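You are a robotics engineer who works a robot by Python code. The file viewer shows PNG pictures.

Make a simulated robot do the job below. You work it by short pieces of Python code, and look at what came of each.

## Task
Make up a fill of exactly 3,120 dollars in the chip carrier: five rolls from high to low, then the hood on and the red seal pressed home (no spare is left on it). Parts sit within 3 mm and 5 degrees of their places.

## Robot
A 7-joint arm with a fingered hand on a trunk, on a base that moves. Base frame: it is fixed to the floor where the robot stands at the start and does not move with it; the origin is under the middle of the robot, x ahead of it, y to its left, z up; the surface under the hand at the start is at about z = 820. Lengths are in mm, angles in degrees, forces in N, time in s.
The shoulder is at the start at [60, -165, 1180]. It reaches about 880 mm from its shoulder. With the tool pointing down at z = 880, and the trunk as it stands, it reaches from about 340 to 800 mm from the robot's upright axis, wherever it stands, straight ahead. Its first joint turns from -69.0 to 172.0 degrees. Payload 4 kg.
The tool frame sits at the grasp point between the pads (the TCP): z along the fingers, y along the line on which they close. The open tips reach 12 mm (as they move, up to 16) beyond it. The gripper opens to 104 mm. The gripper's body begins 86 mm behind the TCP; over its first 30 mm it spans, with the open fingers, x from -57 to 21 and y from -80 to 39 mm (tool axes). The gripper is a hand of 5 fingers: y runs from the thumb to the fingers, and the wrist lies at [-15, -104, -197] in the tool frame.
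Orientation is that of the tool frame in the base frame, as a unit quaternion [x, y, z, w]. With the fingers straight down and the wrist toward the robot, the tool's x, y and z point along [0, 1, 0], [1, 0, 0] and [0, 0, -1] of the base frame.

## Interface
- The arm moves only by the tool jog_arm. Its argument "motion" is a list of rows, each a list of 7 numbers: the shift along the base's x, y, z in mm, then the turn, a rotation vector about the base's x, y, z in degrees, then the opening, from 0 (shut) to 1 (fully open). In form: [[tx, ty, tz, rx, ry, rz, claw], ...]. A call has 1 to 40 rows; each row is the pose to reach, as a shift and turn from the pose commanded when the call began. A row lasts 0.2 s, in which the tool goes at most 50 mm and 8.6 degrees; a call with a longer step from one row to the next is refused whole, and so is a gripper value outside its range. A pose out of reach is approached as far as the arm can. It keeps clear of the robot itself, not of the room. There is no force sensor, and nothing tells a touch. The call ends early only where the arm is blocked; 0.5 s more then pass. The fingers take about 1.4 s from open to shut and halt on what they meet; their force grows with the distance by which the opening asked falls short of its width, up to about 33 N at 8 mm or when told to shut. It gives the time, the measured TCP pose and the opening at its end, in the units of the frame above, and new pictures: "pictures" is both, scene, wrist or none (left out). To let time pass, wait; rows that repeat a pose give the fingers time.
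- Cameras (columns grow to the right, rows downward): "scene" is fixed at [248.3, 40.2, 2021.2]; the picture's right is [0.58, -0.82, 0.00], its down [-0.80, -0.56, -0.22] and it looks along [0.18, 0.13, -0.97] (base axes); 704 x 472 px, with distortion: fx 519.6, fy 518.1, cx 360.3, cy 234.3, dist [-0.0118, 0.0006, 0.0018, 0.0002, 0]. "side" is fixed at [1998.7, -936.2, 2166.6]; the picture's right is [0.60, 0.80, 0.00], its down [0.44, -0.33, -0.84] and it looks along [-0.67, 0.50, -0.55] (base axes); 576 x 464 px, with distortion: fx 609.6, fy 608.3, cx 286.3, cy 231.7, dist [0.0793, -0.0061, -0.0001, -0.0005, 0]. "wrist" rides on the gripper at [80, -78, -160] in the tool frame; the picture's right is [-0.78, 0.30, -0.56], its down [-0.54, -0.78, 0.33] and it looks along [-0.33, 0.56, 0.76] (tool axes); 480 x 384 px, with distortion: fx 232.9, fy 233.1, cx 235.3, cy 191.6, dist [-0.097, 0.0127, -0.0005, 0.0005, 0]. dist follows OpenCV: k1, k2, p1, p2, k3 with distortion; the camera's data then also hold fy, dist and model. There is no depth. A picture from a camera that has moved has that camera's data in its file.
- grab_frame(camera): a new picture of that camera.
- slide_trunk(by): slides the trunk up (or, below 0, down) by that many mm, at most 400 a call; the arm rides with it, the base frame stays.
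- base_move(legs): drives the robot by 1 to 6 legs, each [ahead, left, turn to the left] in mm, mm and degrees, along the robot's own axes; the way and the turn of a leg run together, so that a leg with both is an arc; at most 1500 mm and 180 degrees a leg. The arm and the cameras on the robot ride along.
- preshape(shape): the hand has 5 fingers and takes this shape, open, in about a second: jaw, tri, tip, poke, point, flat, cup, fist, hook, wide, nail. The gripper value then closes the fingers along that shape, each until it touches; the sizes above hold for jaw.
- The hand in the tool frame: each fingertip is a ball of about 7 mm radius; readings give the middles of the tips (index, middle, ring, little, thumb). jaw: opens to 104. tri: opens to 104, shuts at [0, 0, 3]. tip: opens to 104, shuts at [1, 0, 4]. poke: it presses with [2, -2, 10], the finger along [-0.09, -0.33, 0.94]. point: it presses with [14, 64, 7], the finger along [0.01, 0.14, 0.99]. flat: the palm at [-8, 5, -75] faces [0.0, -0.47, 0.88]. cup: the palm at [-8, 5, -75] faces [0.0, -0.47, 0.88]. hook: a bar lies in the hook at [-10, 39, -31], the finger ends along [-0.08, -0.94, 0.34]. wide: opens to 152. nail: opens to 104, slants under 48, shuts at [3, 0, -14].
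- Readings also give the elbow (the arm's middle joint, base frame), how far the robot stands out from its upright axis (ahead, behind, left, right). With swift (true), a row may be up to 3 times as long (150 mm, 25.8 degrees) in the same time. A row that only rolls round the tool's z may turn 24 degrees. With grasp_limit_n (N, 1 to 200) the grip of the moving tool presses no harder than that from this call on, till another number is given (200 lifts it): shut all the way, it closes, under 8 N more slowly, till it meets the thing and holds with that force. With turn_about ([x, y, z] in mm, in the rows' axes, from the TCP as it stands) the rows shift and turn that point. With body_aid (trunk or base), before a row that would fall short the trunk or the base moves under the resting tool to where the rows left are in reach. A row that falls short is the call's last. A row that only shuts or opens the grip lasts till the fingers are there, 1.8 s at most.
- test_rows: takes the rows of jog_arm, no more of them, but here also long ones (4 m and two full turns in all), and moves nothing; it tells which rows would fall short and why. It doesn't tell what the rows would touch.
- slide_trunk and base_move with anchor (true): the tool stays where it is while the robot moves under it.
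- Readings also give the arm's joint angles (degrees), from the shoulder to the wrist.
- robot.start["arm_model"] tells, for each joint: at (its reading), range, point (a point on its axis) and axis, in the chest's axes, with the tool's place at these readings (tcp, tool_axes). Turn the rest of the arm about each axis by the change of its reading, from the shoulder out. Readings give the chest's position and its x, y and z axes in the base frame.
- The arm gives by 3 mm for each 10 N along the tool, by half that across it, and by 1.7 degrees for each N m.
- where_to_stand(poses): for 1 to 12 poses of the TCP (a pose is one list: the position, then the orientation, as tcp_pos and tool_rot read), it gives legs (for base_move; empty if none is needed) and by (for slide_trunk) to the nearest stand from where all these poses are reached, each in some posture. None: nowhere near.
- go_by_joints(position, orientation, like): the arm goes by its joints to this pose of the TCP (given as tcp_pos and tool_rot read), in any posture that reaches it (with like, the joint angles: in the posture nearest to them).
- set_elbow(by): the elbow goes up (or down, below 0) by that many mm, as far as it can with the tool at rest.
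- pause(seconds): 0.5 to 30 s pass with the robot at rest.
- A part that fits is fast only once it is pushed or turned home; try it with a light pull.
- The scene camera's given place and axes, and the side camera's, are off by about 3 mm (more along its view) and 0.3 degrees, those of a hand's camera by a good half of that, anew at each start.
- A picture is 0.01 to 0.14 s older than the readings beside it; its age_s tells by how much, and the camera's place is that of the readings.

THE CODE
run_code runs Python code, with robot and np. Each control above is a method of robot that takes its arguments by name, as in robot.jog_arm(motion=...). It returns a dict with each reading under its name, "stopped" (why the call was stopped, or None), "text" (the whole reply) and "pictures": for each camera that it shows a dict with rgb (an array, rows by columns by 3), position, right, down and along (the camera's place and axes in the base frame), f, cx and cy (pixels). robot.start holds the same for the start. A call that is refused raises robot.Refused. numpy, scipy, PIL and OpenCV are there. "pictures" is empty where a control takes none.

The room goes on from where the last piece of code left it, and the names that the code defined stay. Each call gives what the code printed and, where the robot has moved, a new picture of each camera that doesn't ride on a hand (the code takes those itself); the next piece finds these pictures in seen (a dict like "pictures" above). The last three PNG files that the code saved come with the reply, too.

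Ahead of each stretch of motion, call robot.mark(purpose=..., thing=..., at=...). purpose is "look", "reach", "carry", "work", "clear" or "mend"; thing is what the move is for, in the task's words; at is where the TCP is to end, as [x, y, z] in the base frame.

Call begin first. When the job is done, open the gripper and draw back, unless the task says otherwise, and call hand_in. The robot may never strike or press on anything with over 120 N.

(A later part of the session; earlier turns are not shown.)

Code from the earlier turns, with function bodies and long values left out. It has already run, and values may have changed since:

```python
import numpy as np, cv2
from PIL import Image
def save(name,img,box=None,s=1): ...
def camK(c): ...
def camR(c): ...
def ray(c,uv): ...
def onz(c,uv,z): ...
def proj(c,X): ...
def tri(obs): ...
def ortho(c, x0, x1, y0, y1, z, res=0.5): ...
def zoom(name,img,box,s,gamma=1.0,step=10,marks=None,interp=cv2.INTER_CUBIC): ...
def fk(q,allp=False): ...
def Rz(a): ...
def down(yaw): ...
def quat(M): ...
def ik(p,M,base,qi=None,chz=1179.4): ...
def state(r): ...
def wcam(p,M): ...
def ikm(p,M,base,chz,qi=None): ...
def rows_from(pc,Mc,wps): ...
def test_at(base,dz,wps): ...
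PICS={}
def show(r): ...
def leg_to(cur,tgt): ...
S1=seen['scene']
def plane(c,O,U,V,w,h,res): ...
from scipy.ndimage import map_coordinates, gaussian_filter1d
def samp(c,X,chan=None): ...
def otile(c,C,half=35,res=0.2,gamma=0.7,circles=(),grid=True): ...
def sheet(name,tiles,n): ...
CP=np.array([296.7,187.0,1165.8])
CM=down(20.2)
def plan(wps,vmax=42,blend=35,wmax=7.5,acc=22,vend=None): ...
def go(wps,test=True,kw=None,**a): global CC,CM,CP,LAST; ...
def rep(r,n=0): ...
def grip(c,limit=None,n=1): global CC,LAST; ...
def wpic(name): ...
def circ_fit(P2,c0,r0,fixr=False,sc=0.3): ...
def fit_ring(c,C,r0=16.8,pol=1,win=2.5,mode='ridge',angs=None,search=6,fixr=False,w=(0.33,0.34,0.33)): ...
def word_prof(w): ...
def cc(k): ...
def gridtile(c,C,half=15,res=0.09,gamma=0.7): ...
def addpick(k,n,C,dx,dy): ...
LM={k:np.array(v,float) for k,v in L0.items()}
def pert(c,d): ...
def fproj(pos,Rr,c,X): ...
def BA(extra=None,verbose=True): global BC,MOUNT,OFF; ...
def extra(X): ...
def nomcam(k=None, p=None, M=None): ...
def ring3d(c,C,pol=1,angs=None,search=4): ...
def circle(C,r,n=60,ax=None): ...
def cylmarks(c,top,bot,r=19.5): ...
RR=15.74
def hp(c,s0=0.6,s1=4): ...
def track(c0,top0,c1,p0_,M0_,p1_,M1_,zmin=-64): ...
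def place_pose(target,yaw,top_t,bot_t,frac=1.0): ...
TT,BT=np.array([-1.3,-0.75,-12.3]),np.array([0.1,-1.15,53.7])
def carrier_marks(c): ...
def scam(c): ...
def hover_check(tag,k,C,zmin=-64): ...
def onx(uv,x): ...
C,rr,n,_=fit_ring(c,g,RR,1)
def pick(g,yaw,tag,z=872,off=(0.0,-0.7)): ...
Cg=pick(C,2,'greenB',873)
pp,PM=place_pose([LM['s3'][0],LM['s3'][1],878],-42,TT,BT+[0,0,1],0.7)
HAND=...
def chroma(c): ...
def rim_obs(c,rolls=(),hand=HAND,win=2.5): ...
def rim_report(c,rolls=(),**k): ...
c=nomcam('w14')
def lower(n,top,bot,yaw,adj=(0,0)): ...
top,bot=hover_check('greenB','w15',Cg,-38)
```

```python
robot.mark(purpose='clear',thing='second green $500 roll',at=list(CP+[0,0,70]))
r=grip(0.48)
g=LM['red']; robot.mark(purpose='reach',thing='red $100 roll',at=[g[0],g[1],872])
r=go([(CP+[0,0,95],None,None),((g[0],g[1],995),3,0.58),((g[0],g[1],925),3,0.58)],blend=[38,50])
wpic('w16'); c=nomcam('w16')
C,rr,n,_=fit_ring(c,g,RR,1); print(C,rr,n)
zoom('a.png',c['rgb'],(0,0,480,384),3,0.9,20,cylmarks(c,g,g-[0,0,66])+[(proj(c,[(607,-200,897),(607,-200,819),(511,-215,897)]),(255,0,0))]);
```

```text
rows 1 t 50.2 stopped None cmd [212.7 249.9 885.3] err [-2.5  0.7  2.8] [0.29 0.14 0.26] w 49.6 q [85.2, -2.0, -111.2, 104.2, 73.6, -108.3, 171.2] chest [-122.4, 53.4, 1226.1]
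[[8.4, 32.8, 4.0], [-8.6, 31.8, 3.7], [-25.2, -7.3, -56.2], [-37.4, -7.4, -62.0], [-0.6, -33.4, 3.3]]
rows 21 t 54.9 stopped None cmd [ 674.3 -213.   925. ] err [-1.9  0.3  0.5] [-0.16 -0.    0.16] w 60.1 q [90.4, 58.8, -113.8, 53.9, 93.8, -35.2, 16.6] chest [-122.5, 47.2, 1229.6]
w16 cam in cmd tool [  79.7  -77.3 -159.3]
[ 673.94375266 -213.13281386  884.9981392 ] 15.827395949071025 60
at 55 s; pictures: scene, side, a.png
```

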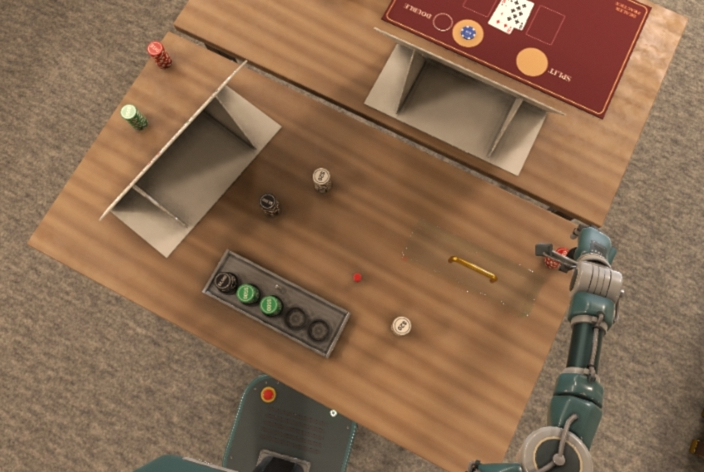

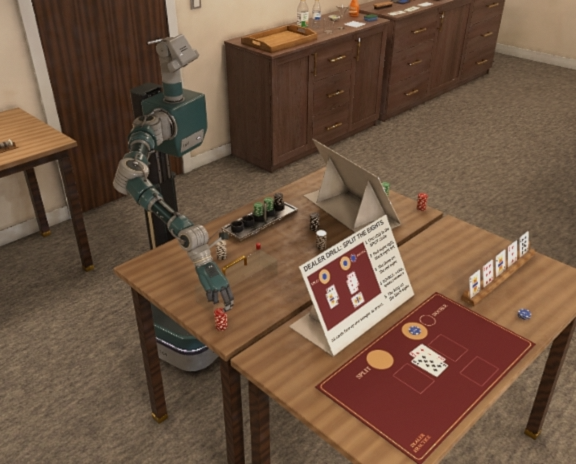

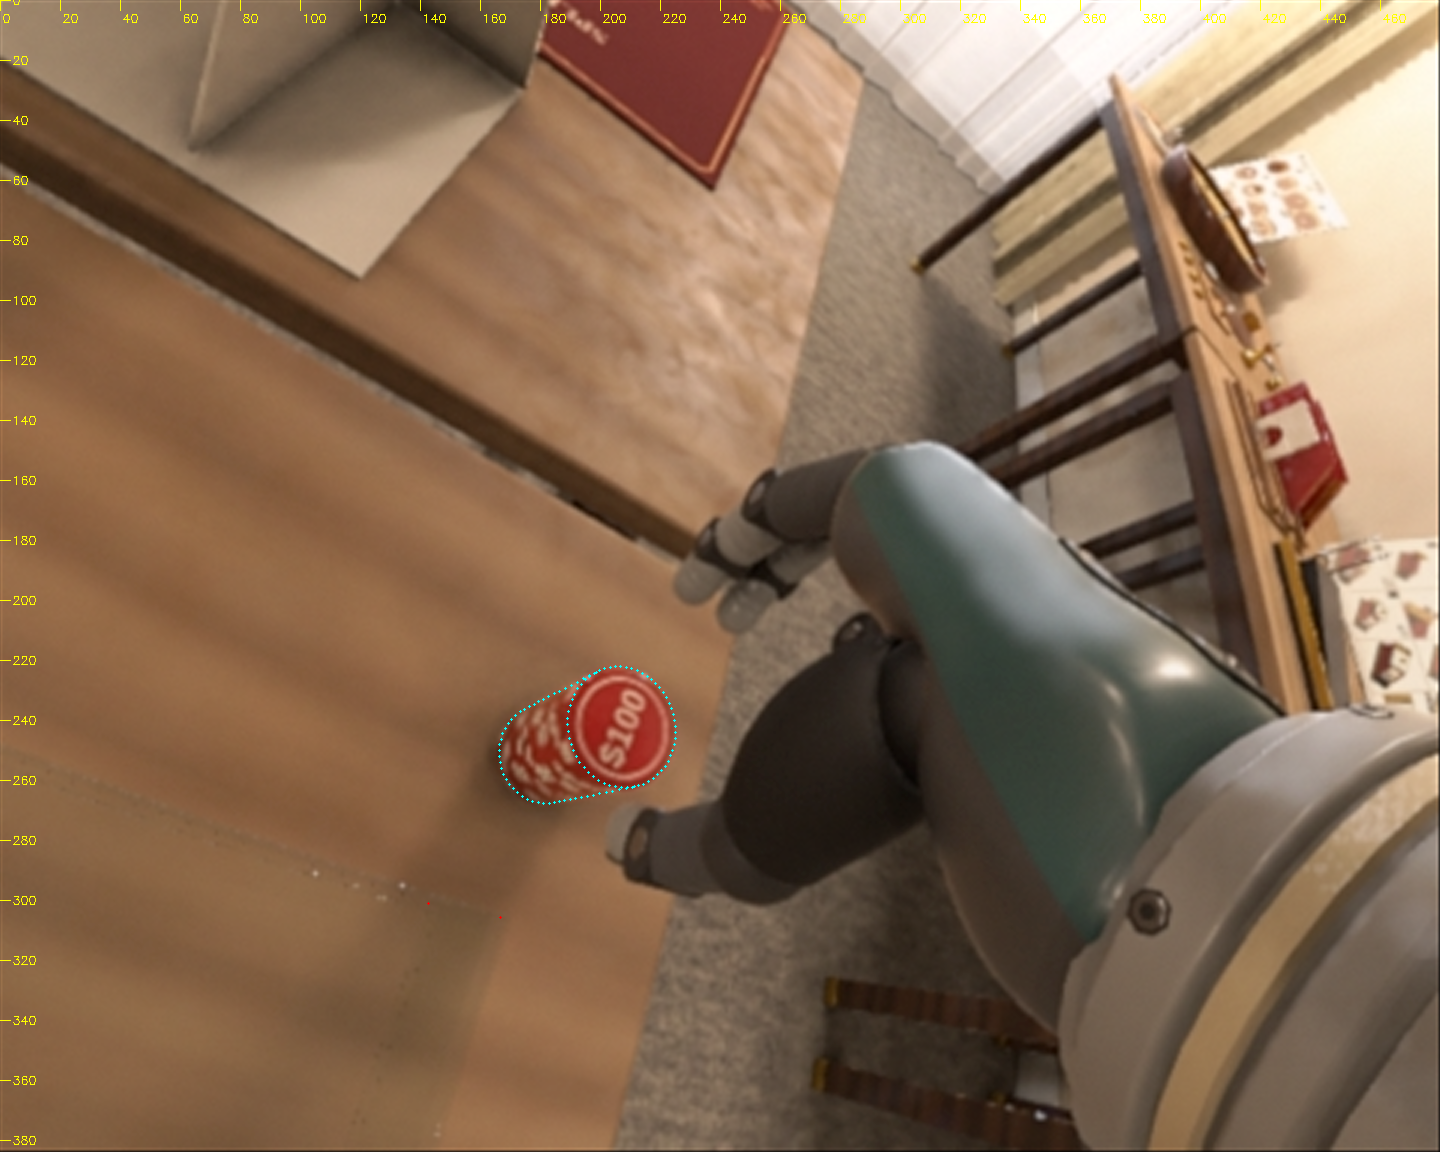

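```python
def pick(g,yaw,tag,z=872,off=(0.0,-0.7)):
    M=down(yaw); p=np.array([g[0],g[1],z])-M@np.array([off[0],off[1],0])
    go([(p,yaw,None)],vmax=28)
    wpic(tag+'a'); C,rr,n,_=fit_ring(nomcam(tag+'a'),g,RR,-1 if 'white' in tag else 1,search=3); print('before',C.round(1),round(rr,2),n)
    grip(0.0,15); return C
Cg=pick(C,3,'red',872)
TT,BT=np.array([-0.6,-0.7,-12.4]),np.array([0.,-1.3,53.6])
pp,PM=place_pose([LM['s4'][0],LM['s4'][1],865],12,TT,BT)
robot.mark(purpose='carry',thing='red $100 roll',at=list(pp-[0,0,34]))
r=go([(CP+[0,0,150],None,None),((440,-10,1020),8,None),(pp+[0,0,62],PM,None),(pp,PM,None)],blend=[45,60,30])
top,bot=hover_check('red','w17',Cg); print(LM['s4']); rim_report(nomcam('w17'),('s1','s2','s3'))
```

```text
rows 3 t 56.7 stopped None cmd [ 674.6 -213.1  872. ] err [-0.8  2.1  1.3] [-0.08  0.08  0.08] w 60.1 q [82.7, 56.0, -111.6, 49.1, 95.8, -30.2, 14.8] chest [-122.6, 47.3, 1229.6]
reda cam in cmd tool [  82.4  -78.5 -161.8]
before [ 673.6 -213.9  885. ] 15.62 49
rows 1 t 58.6 stopped None cmd [ 674.6 -213.1  872. ] err [-1.7  1.   0.9] [-0.09  0.24  0.16] w 31.7 q [82.7, 56.0, -111.6, 49.2, 95.8, -30.2, 14.7] chest [-122.5, 47.3, 1229.6]
[[8.6, 21.2, 3.3], [-9.0, 22.1, 4.4], [-25.0, -6.8, -60.2], [-36.1, -8.4, -65.5], [-0.3, -26.3, 3.5]]
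rows 21 t 63.8 stopped None cmd [219.5 194.6 918.6] err [-1.6  1.   1.3] [0.02 0.33 0.25] w 29.9 q [91.4, 17.7, -118.2, 133.1, 42.2, -93.4, 131.0] chest [-121.8, 51.3, 1238.4]
w17 cam in cmd tool [  80.4  -78.1 -161.9]
track rms 0.49 top [219.2 192.7 931.7] bot [218.3 193.5 865.8] tilt [1.1 1.4 0.2] | tool top [ -1.9  -0.6 -13.1] bot [-0.3 -1.9 52.8]
[218.81760986 193.92863328 856.79959817]
   far 53 outward offset 0.40 +- 0.38  first/last third 0.50 0.40
   right 6 outward offset -0.35 +- 0.14  first/last third -0.55 -0.30
at 64 s; pictures: scene, side, a.png
```

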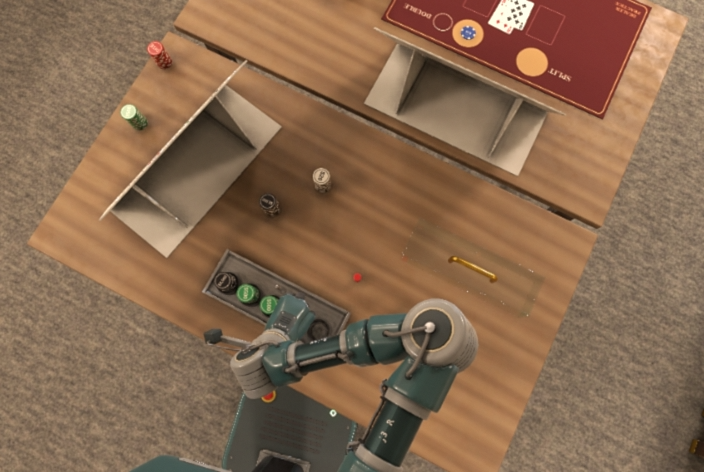

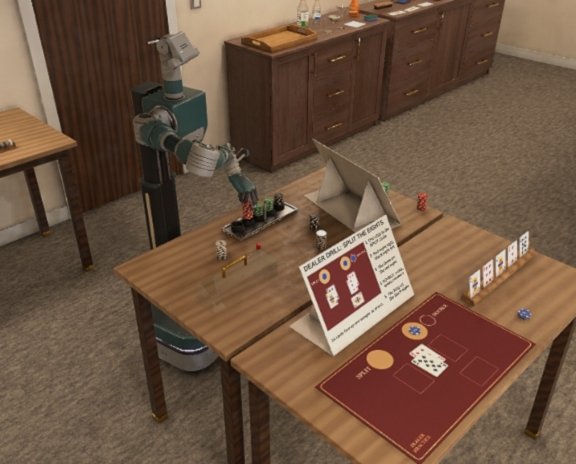

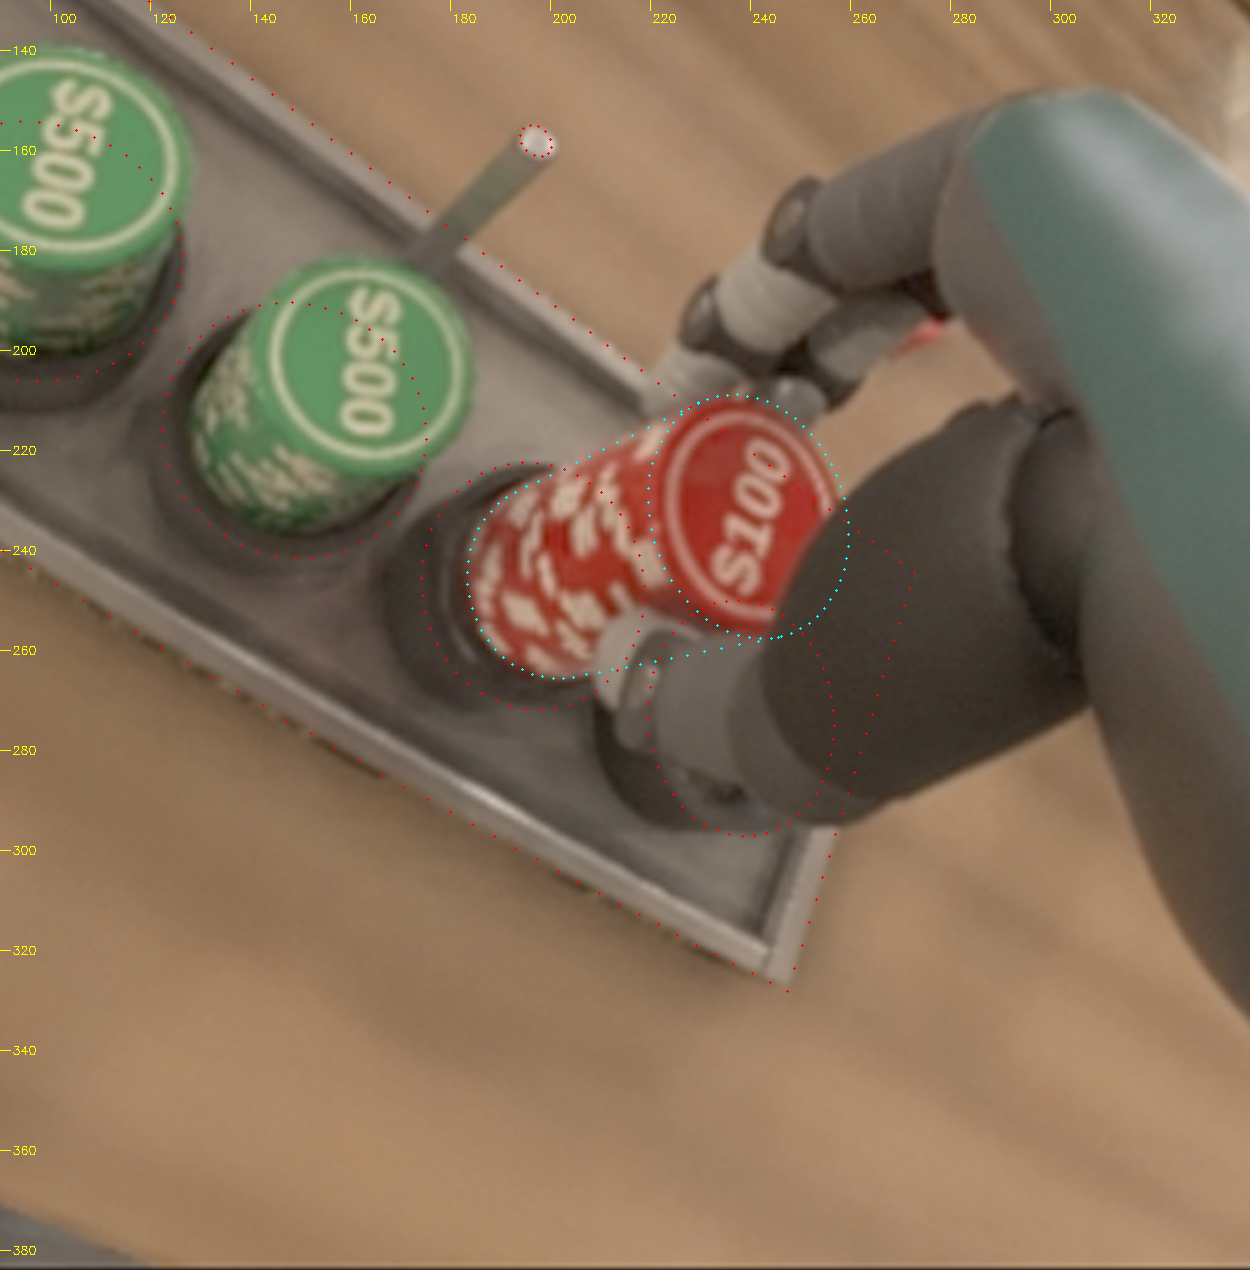

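```python
top=top-[0,0,0.8]; bot=bot-[0,0,0.8]
r=lower('s4',top,bot,12,(0.6,0.0))
top,bot=hover_check('red','w18',Cg,-38)
```

```text
rows 4 t 65.1 stopped None cmd [219.9 195.6 884.6] err [-2.5 -0.   1.7] [0.1  0.35 0.34] w 30.0 q [87.1, 15.8, -121.7, 129.8, 37.0, -93.6, 132.1] chest [-121.8, 51.4, 1238.4]
w18 cam in cmd tool [  81.   -79.7 -162.2]
track rms 0.3 top [218.8 194.4 898.2] bot [219.3 193.8 832.2] tilt [ 0.6  1.  -1. ] | tool top [ -1.3  -1.  -13.6] bot [-0.4 -2.  52.4]
at 65 s; pictures: scene, side, a.png
```

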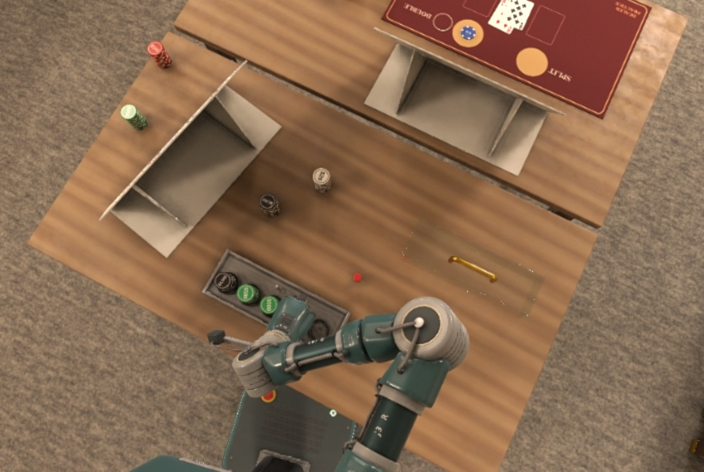

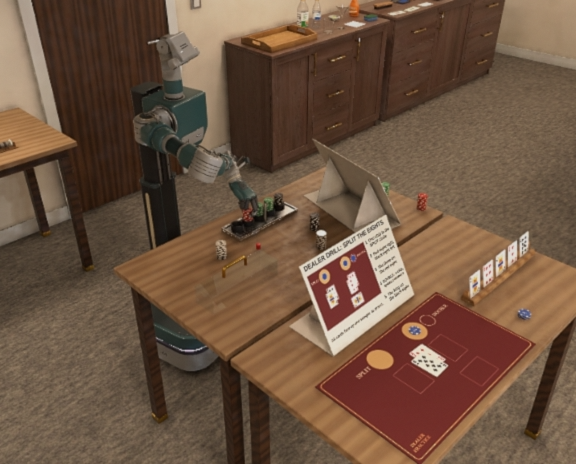

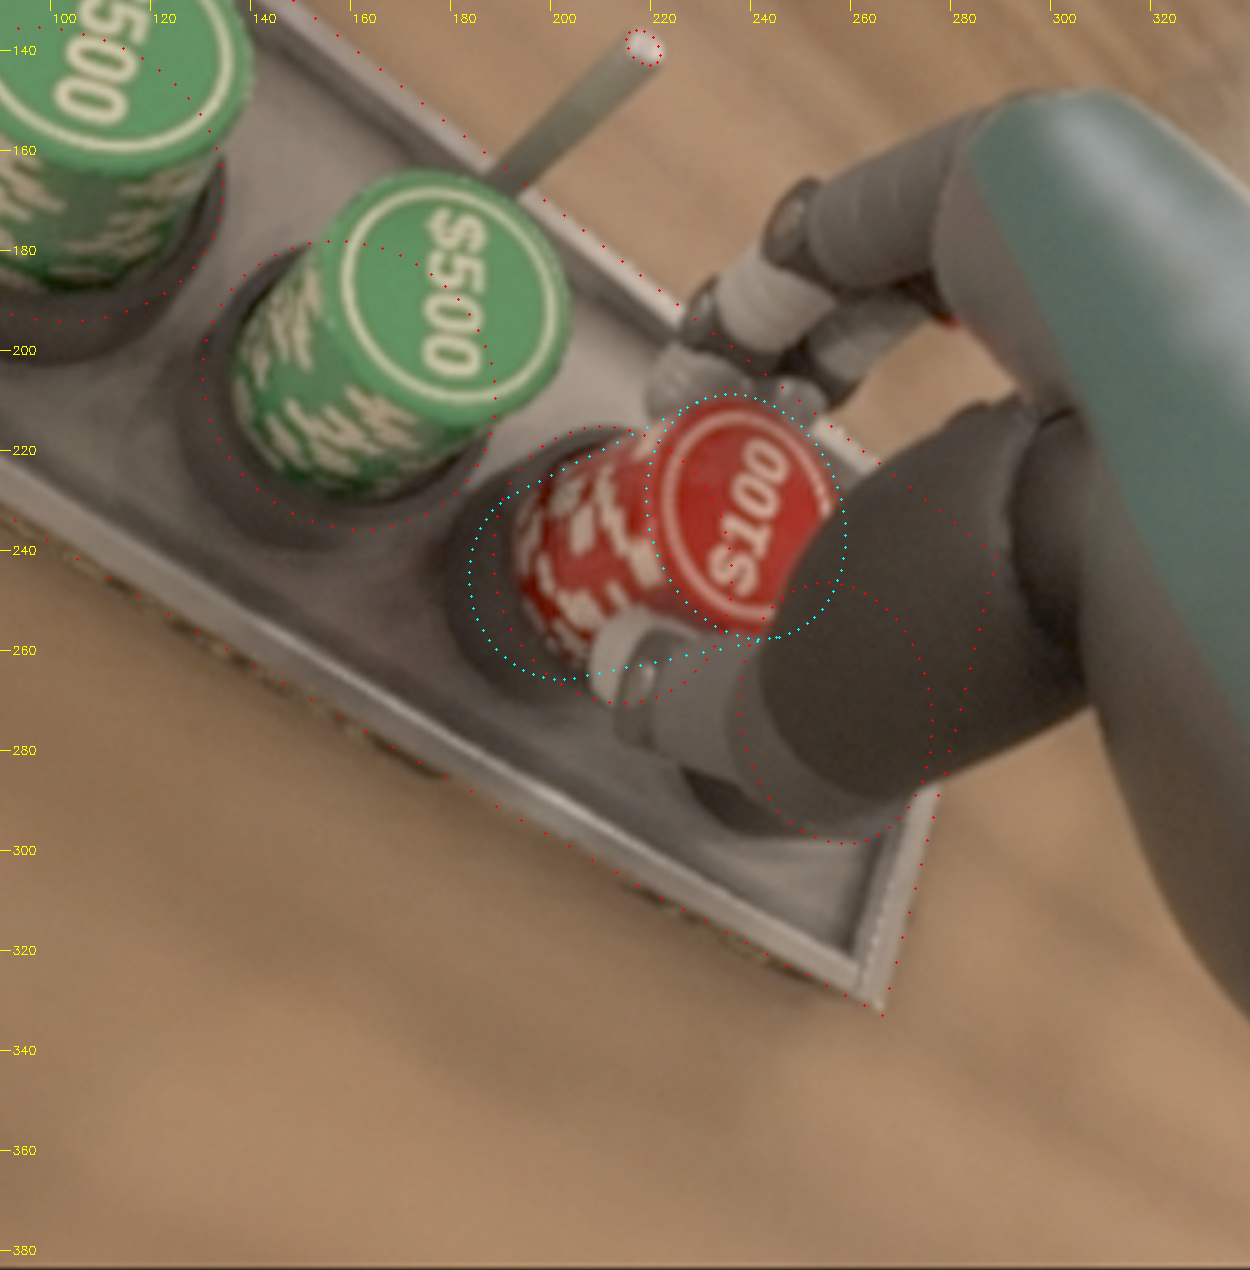

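```python
robot.mark(purpose='clear',thing='red $100 roll',at=list(CP+[0,0,55]))
r=grip(0.54)
g=LM['whiteA']; robot.mark(purpose='reach',thing='white $20 roll',at=[g[0],g[1],872])
r=go([(CP+[0,0,58],None,None),((g[0],g[1],950),-5,0.6),((g[0],g[1],922),-5,0.6)],blend=[24,22])
if r:
    wpic('w19'); c=nomcam('w19')
    C,rr,n,_=fit_ring(c,g,RR,-1); print(C,rr,n)
    zoom('a.png',c['rgb'],(0,0,480,384),3,0.9,20,cylmarks(c,g,g-[0,0,66]));
```

```text
rows 1 t 66.8 stopped None cmd [219.9 195.6 884.6] err [-1.2  0.7  1. ] [0.18 0.28 0.5 ] w 57.0 q [87.0, 15.9, -121.7, 129.6, 37.0, -93.5, 132.0] chest [-122.0, 51.3, 1238.4]
[[9.3, 34.4, 3.7], [-8.9, 36.1, 3.9], [-25.7, -7.0, -56.1], [-35.5, -8.5, -61.8], [-0.2, -35.9, 3.2]]
rows 9 t 69.0 stopped None cmd [340.6  -7.1 922. ] err [-1.   1.8  0.3] [-0.24  0.09  0.38] w 61.5 q [97.5, 64.2, -124.7, 137.3, 33.9, -79.6, 110.9] chest [-121.6, 49.6, 1231.9]
w19 cam in cmd tool [  81.8  -79.1 -161.3]
[340.36404093  -8.01299059 885.00228637] 15.716945573305317 60
at 69 s; pictures: scene, side, a.png
```

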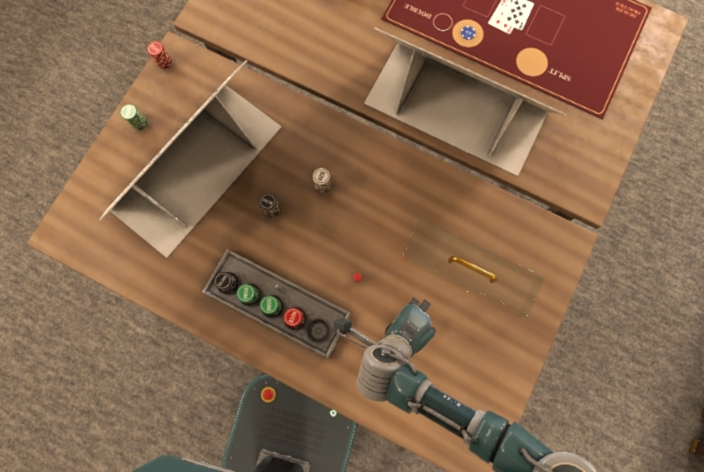

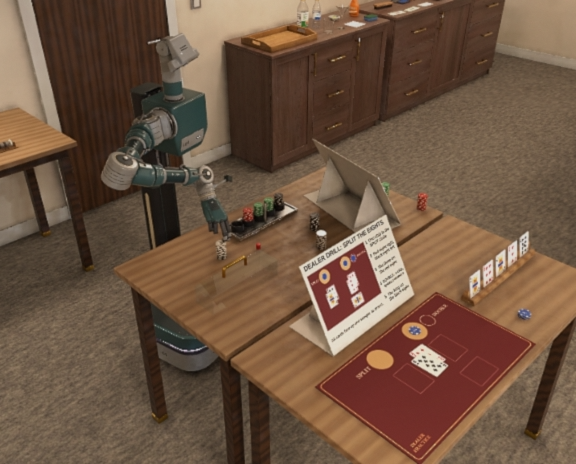

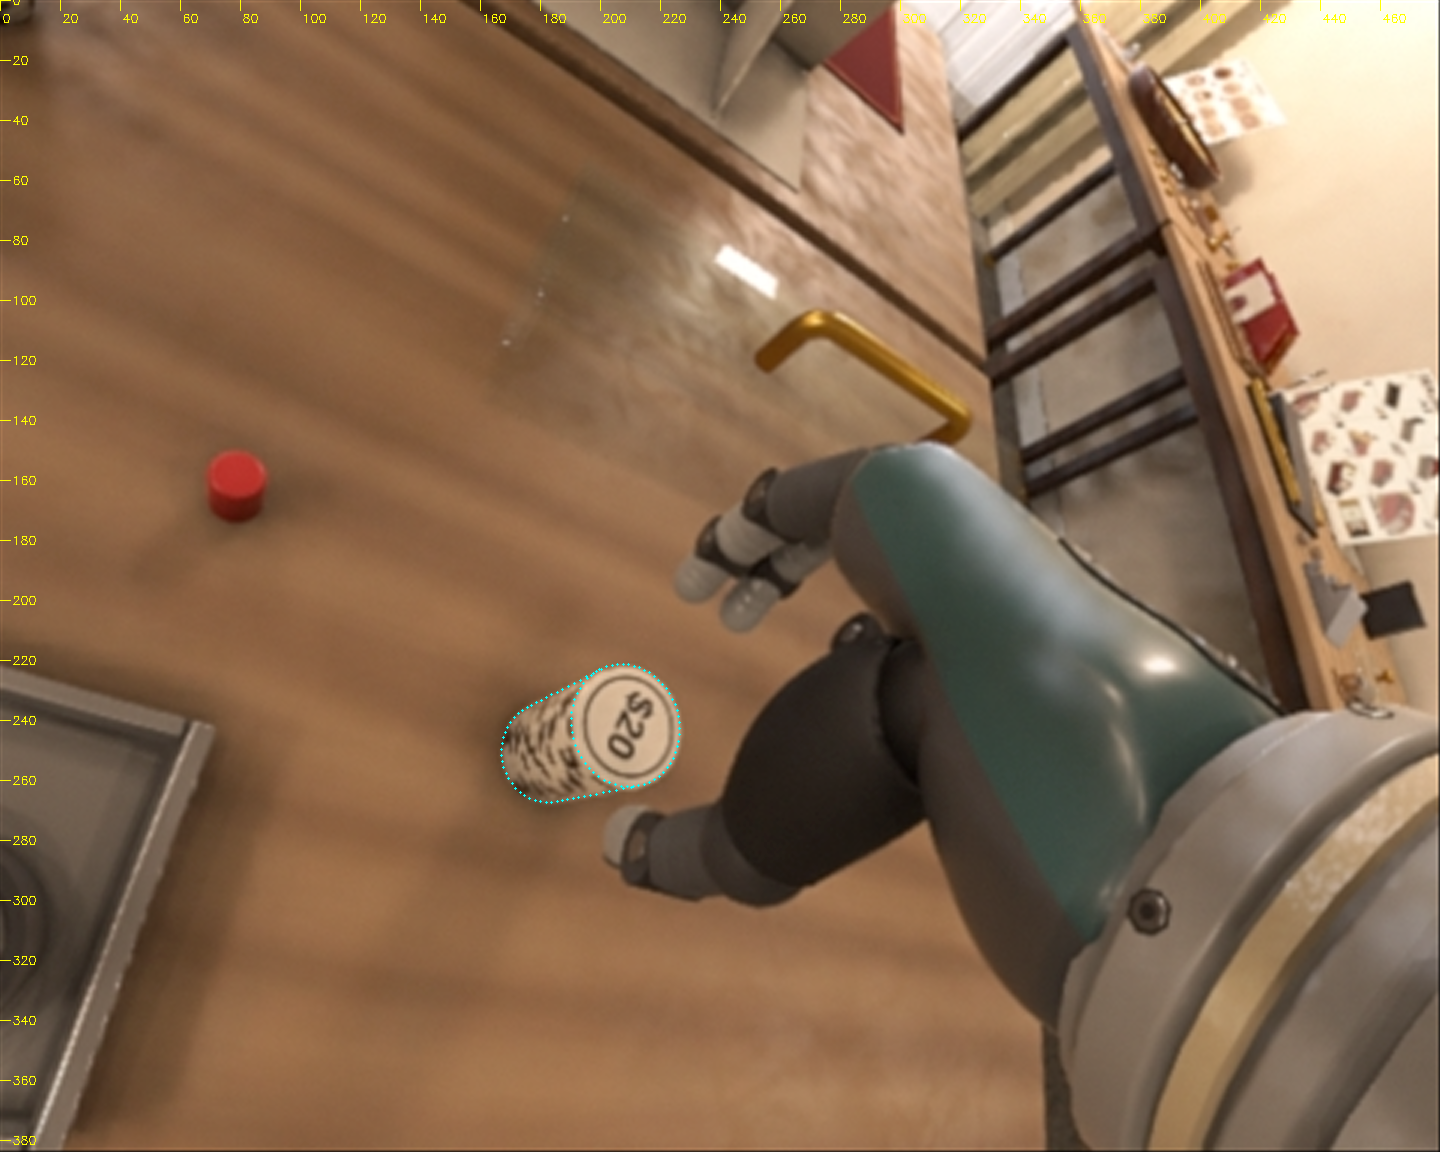

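```python
Cg=pick(C,-5,'whiteA',872)
pp,PM=place_pose([LM['s5'][0]+0.5,LM['s5'][1],865],8,TT,BT)
robot.mark(purpose='carry',thing='white $20 roll',at=list(pp-[0,0,34]))
r=go([(CP+[0,0,68],None,None),(pp+[0,0,24],PM,None),(pp,PM,None)],blend=[32,16])
if r:
    top,bot=hover_check('whiteA','w20',Cg); print(LM['s5']); rim_report(nomcam('w20'),('s1','s2','s3','s4'))
zoom('b.png',PICS['whiteAa']['rgb'],(140,20,380,170),6,0.9,20);
```

```text
rows 3 t 70.1 stopped None cmd [341.1  -8.1 872. ] err [-1.7  0.5  1.2] [-0.24  0.09  0.38] w 61.5 q [89.1, 62.1, -125.4, 133.2, 26.1, -77.3, 114.6] chest [-123.3, 49.7, 1229.2]
whiteAa cam in cmd tool [  80.1  -80.3 -161. ]
before [341.8  -7.4 885. ] 15.76 52
rows 1 t 71.8 stopped None cmd [341.1  -8.1 872. ] err [-1.4  0.5  1.2] [-0.24  0.09  0.38] w 33.0 q [89.2, 62.1, -125.4, 133.2, 26.1, -77.3, 114.6] chest [-123.3, 49.8, 1229.1]
[[9.0, 22.7, 4.8], [-8.0, 22.2, 3.9], [-24.9, -6.7, -58.1], [-36.0, -8.3, -64.5], [0.3, -25.1, 3.2]]
rows 8 t 73.9 stopped None cmd [228.4 137.3 918.6] err [-1.8  0.   1.3] [0.39 0.18 0.03] w 30.7 q [87.0, 30.2, -114.9, 141.0, 37.7, -99.3, 127.7] chest [-123.4, 49.8, 1227.0]
w20 cam in cmd tool [  78.1  -80.2 -162.1]
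track rms 0.34 top [228.4 137.9 931. ] bot [228.8 137.1 865. ] tilt [-0.3  0.2 -1.1] | tool top [  0.5   0.2 -12.4] bot [ 0.2 -0.1 53.6]
[227.16890426 136.67978355 856.79517546]
   far 65 outward offset -0.80 +- 0.40  first/last third -1.00 -0.40
at 74 s; pictures: scene, side, a.png, b.png
```

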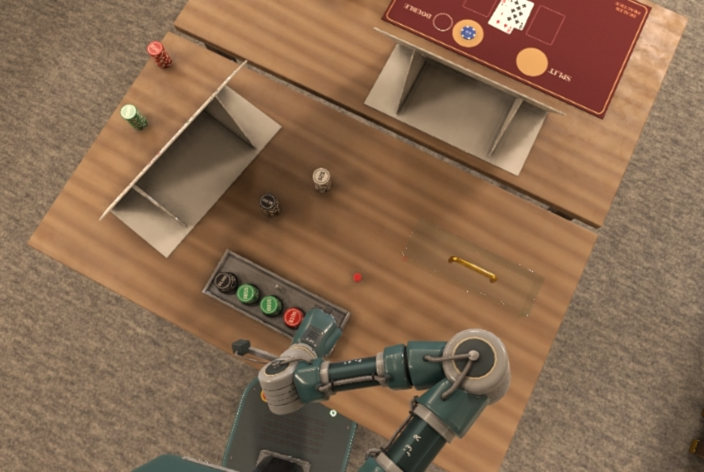

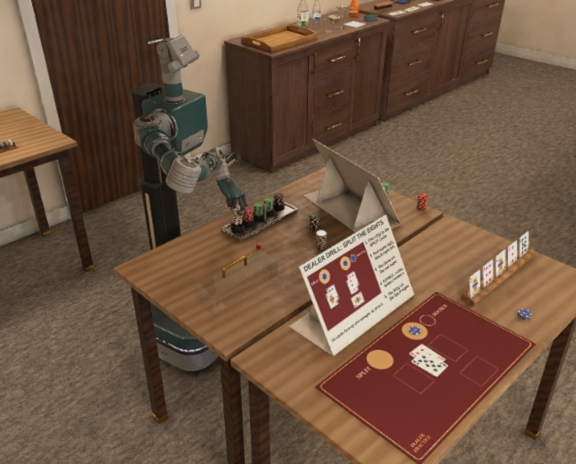

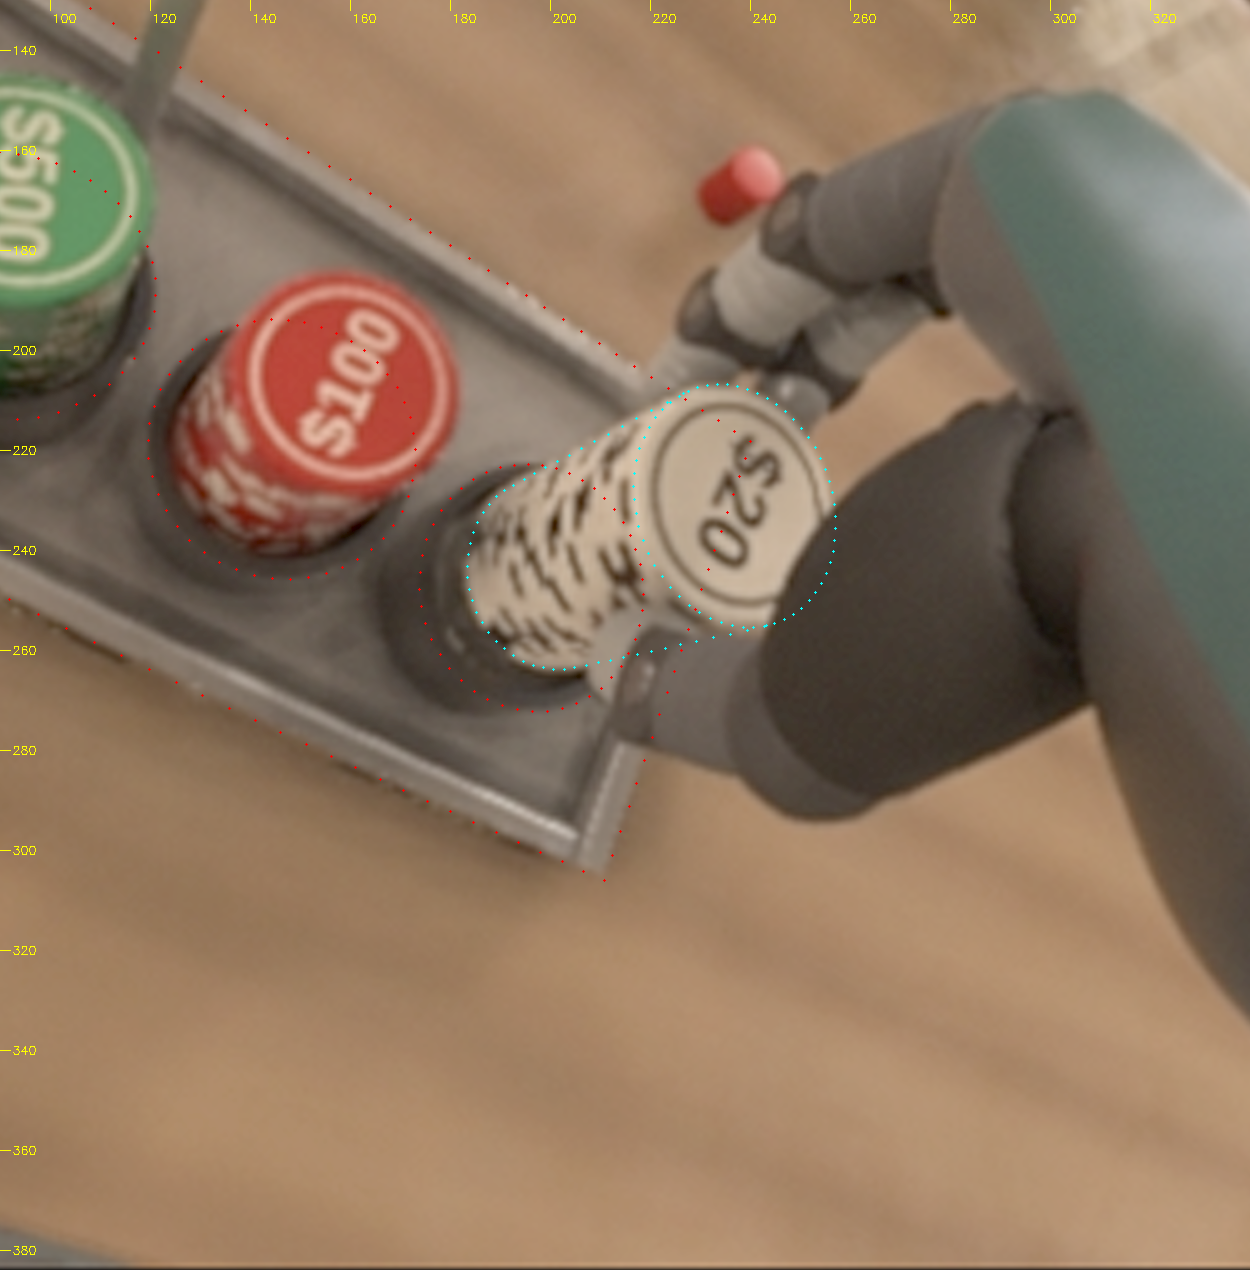

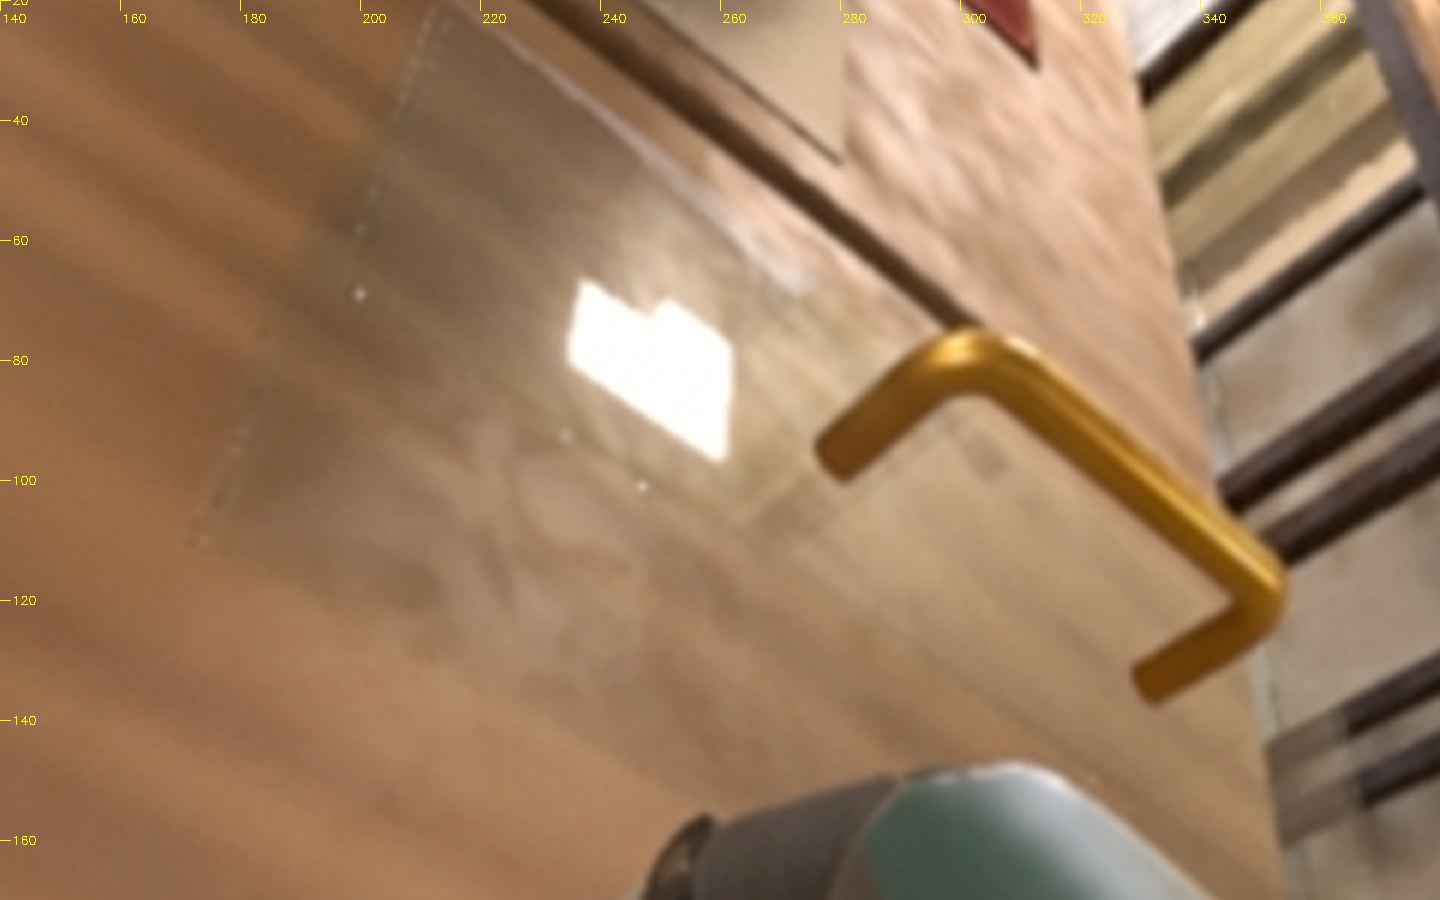

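```python
r=lower('s5',top,bot,8,(-0.2,0.4))
top,bot=hover_check('whiteA','w21',Cg,-38)
```

```text
rows 4 t 75.0 stopped None cmd [226.9 136.6 884.6] err [-1.   0.8 -0.7] [-0.07  0.31  0.28] w 30.7 q [82.6, 30.0, -118.4, 138.2, 31.3, -97.3, 128.3] chest [-123.5, 50.1, 1227.1]
w21 cam in cmd tool [  81.2  -78.3 -159.9]
track rms 0.22 top [226.9 137.2 897. ] bot [226.9 136.6 831. ] tilt [-0.8  0.2 -1.2] | tool top [  0.6   0.1 -12.4] bot [-0.3 -0.3 53.6]
at 75 s; pictures: scene, side, a.png
```

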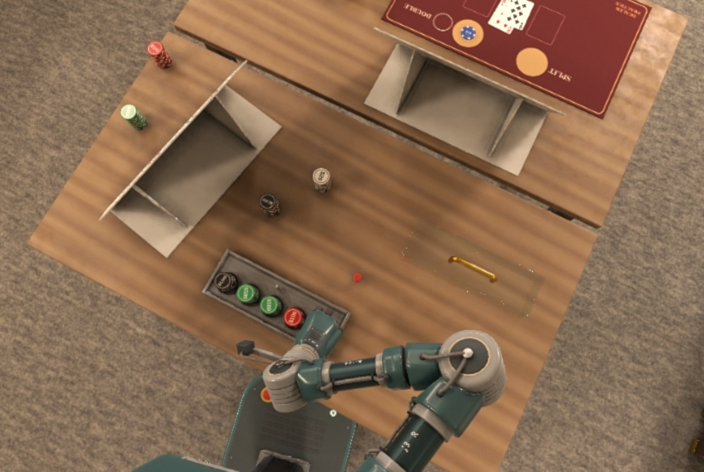

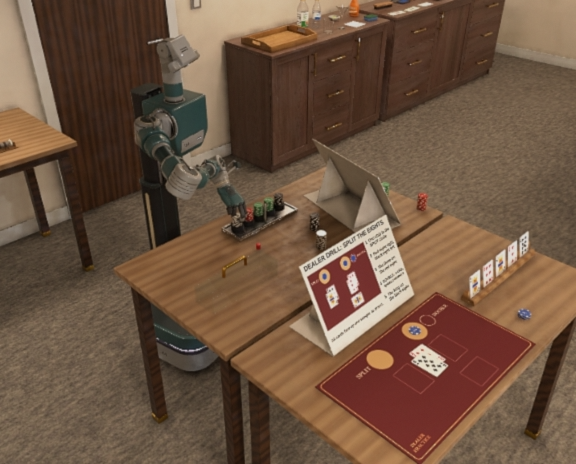

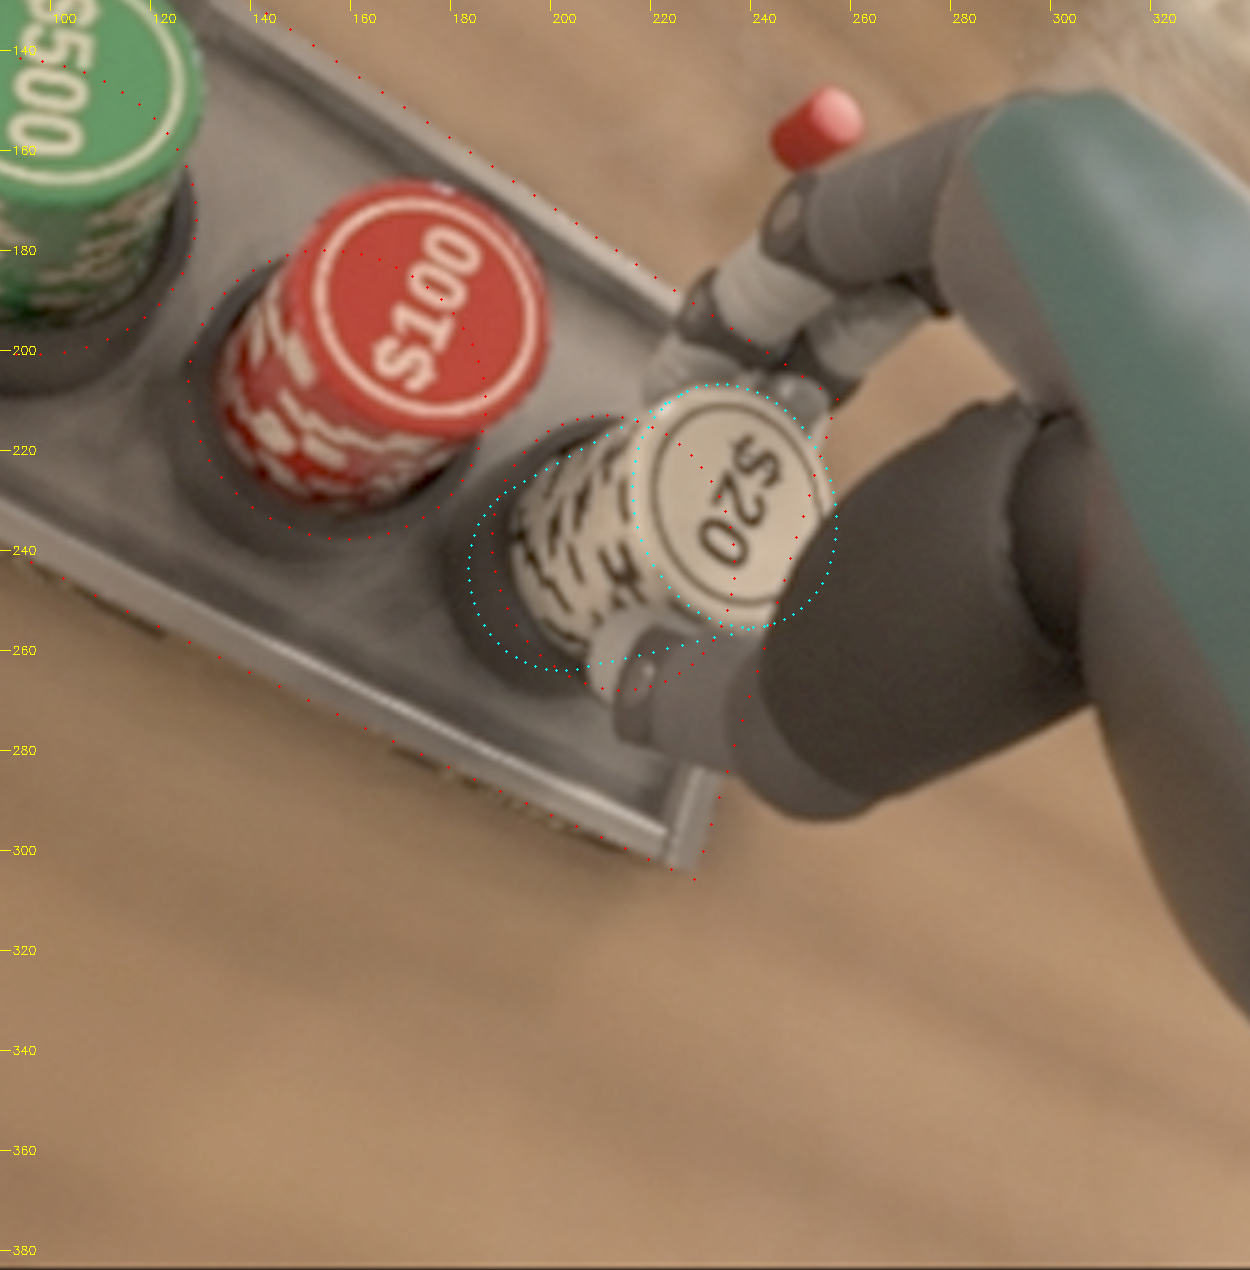

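```python
CS1=scam(S1); CA=nomcam('whiteAa'); C19=nomcam('w19'); CW0=BC['w0']
for n,o in {'footL':[(CA,(278.5,97)),(C19,(254.5,120.5)),(CW0,(169,221)),(CS1,(450,260.5))],
 'footR':[(CA,(331.3,135)),(CW0,(217.5,239)),(CS1,(491.5,280))],
 'cornL':[(CA,(301,79)),(C19,(273,107)),(CW0,(177.5,216)),(CS1,(454,258))],
 'cornR':[(CA,(350,119)),(C19,(320,139)),(CW0,(224,234.5)),(CS1,(494,277.5))]}.items():
    X,e=tri(o); print(n,X.round(1),e)
print('hole',onz(CA,(304,95.3),893).round(1))
def enh(c,box,s,mode='chroma',sig=0.7,pc=(2,98),marks=None,step=20):
    f=np.asarray(c['rgb']).astype(float)+1
    ch=np.log(f[...,0])-np.log(f[...,1]) if mode=='chroma' else np.log(f.mean(2))
    ch=cv2.GaussianBlur(ch,(0,0),sig)
    if mode!='chroma': ch=ch-cv2.GaussianBlur(ch,(0,0),5)
    sub=ch[max(0,box[1]):box[3],max(0,box[0]):box[2]]; lo,hi=np.percentile(sub,pc)
    g=np.clip((ch-lo)/(hi-lo),0,1)*255
    return zoom(None,np.dstack([g]*3).astype(np.uint8),box,s,1.0,step,marks)
Image.fromarray(enh(CA,(150,5,370,170),6,'lum',0.6,(12,88))).save('a.png')
Image.fromarray(enh(CA,(150,5,370,170),6,'chroma',0.7,(15,95))).save('b.png')
C16=nomcam('w16'); Cr=nomcam('reda')
sheet('c.png',[enh(C16,(0,230,200,384),3.5,'chroma',0.7,(2,90)),enh(Cr,(0,230,200,384),3.5,'chroma',0.7,(2,90)),enh(C16,(0,230,200,384),3.5,'lum',0.6,(5,95)),enh(Cr,(0,230,200,384),3.5,'lum',0.6,(5,95))],2)
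```

```text
footL [517.5 -14.1 891.9] [0.3, 1.0, 0.9, 0.6]
footR [ 533.8 -112.7  891.4] [1.1, 0.1, 1.1]
cornL [519.1 -16.9 925.2] [0.4, 1.8, 1.1, 0.5]
cornR [ 533.6 -108.1  924.7] [0.7, 0.8, 1.0, 0.7]
hole [561.7 -53.2 893. ]
at 75 s; pictures: a.png, b.png, c.png
```

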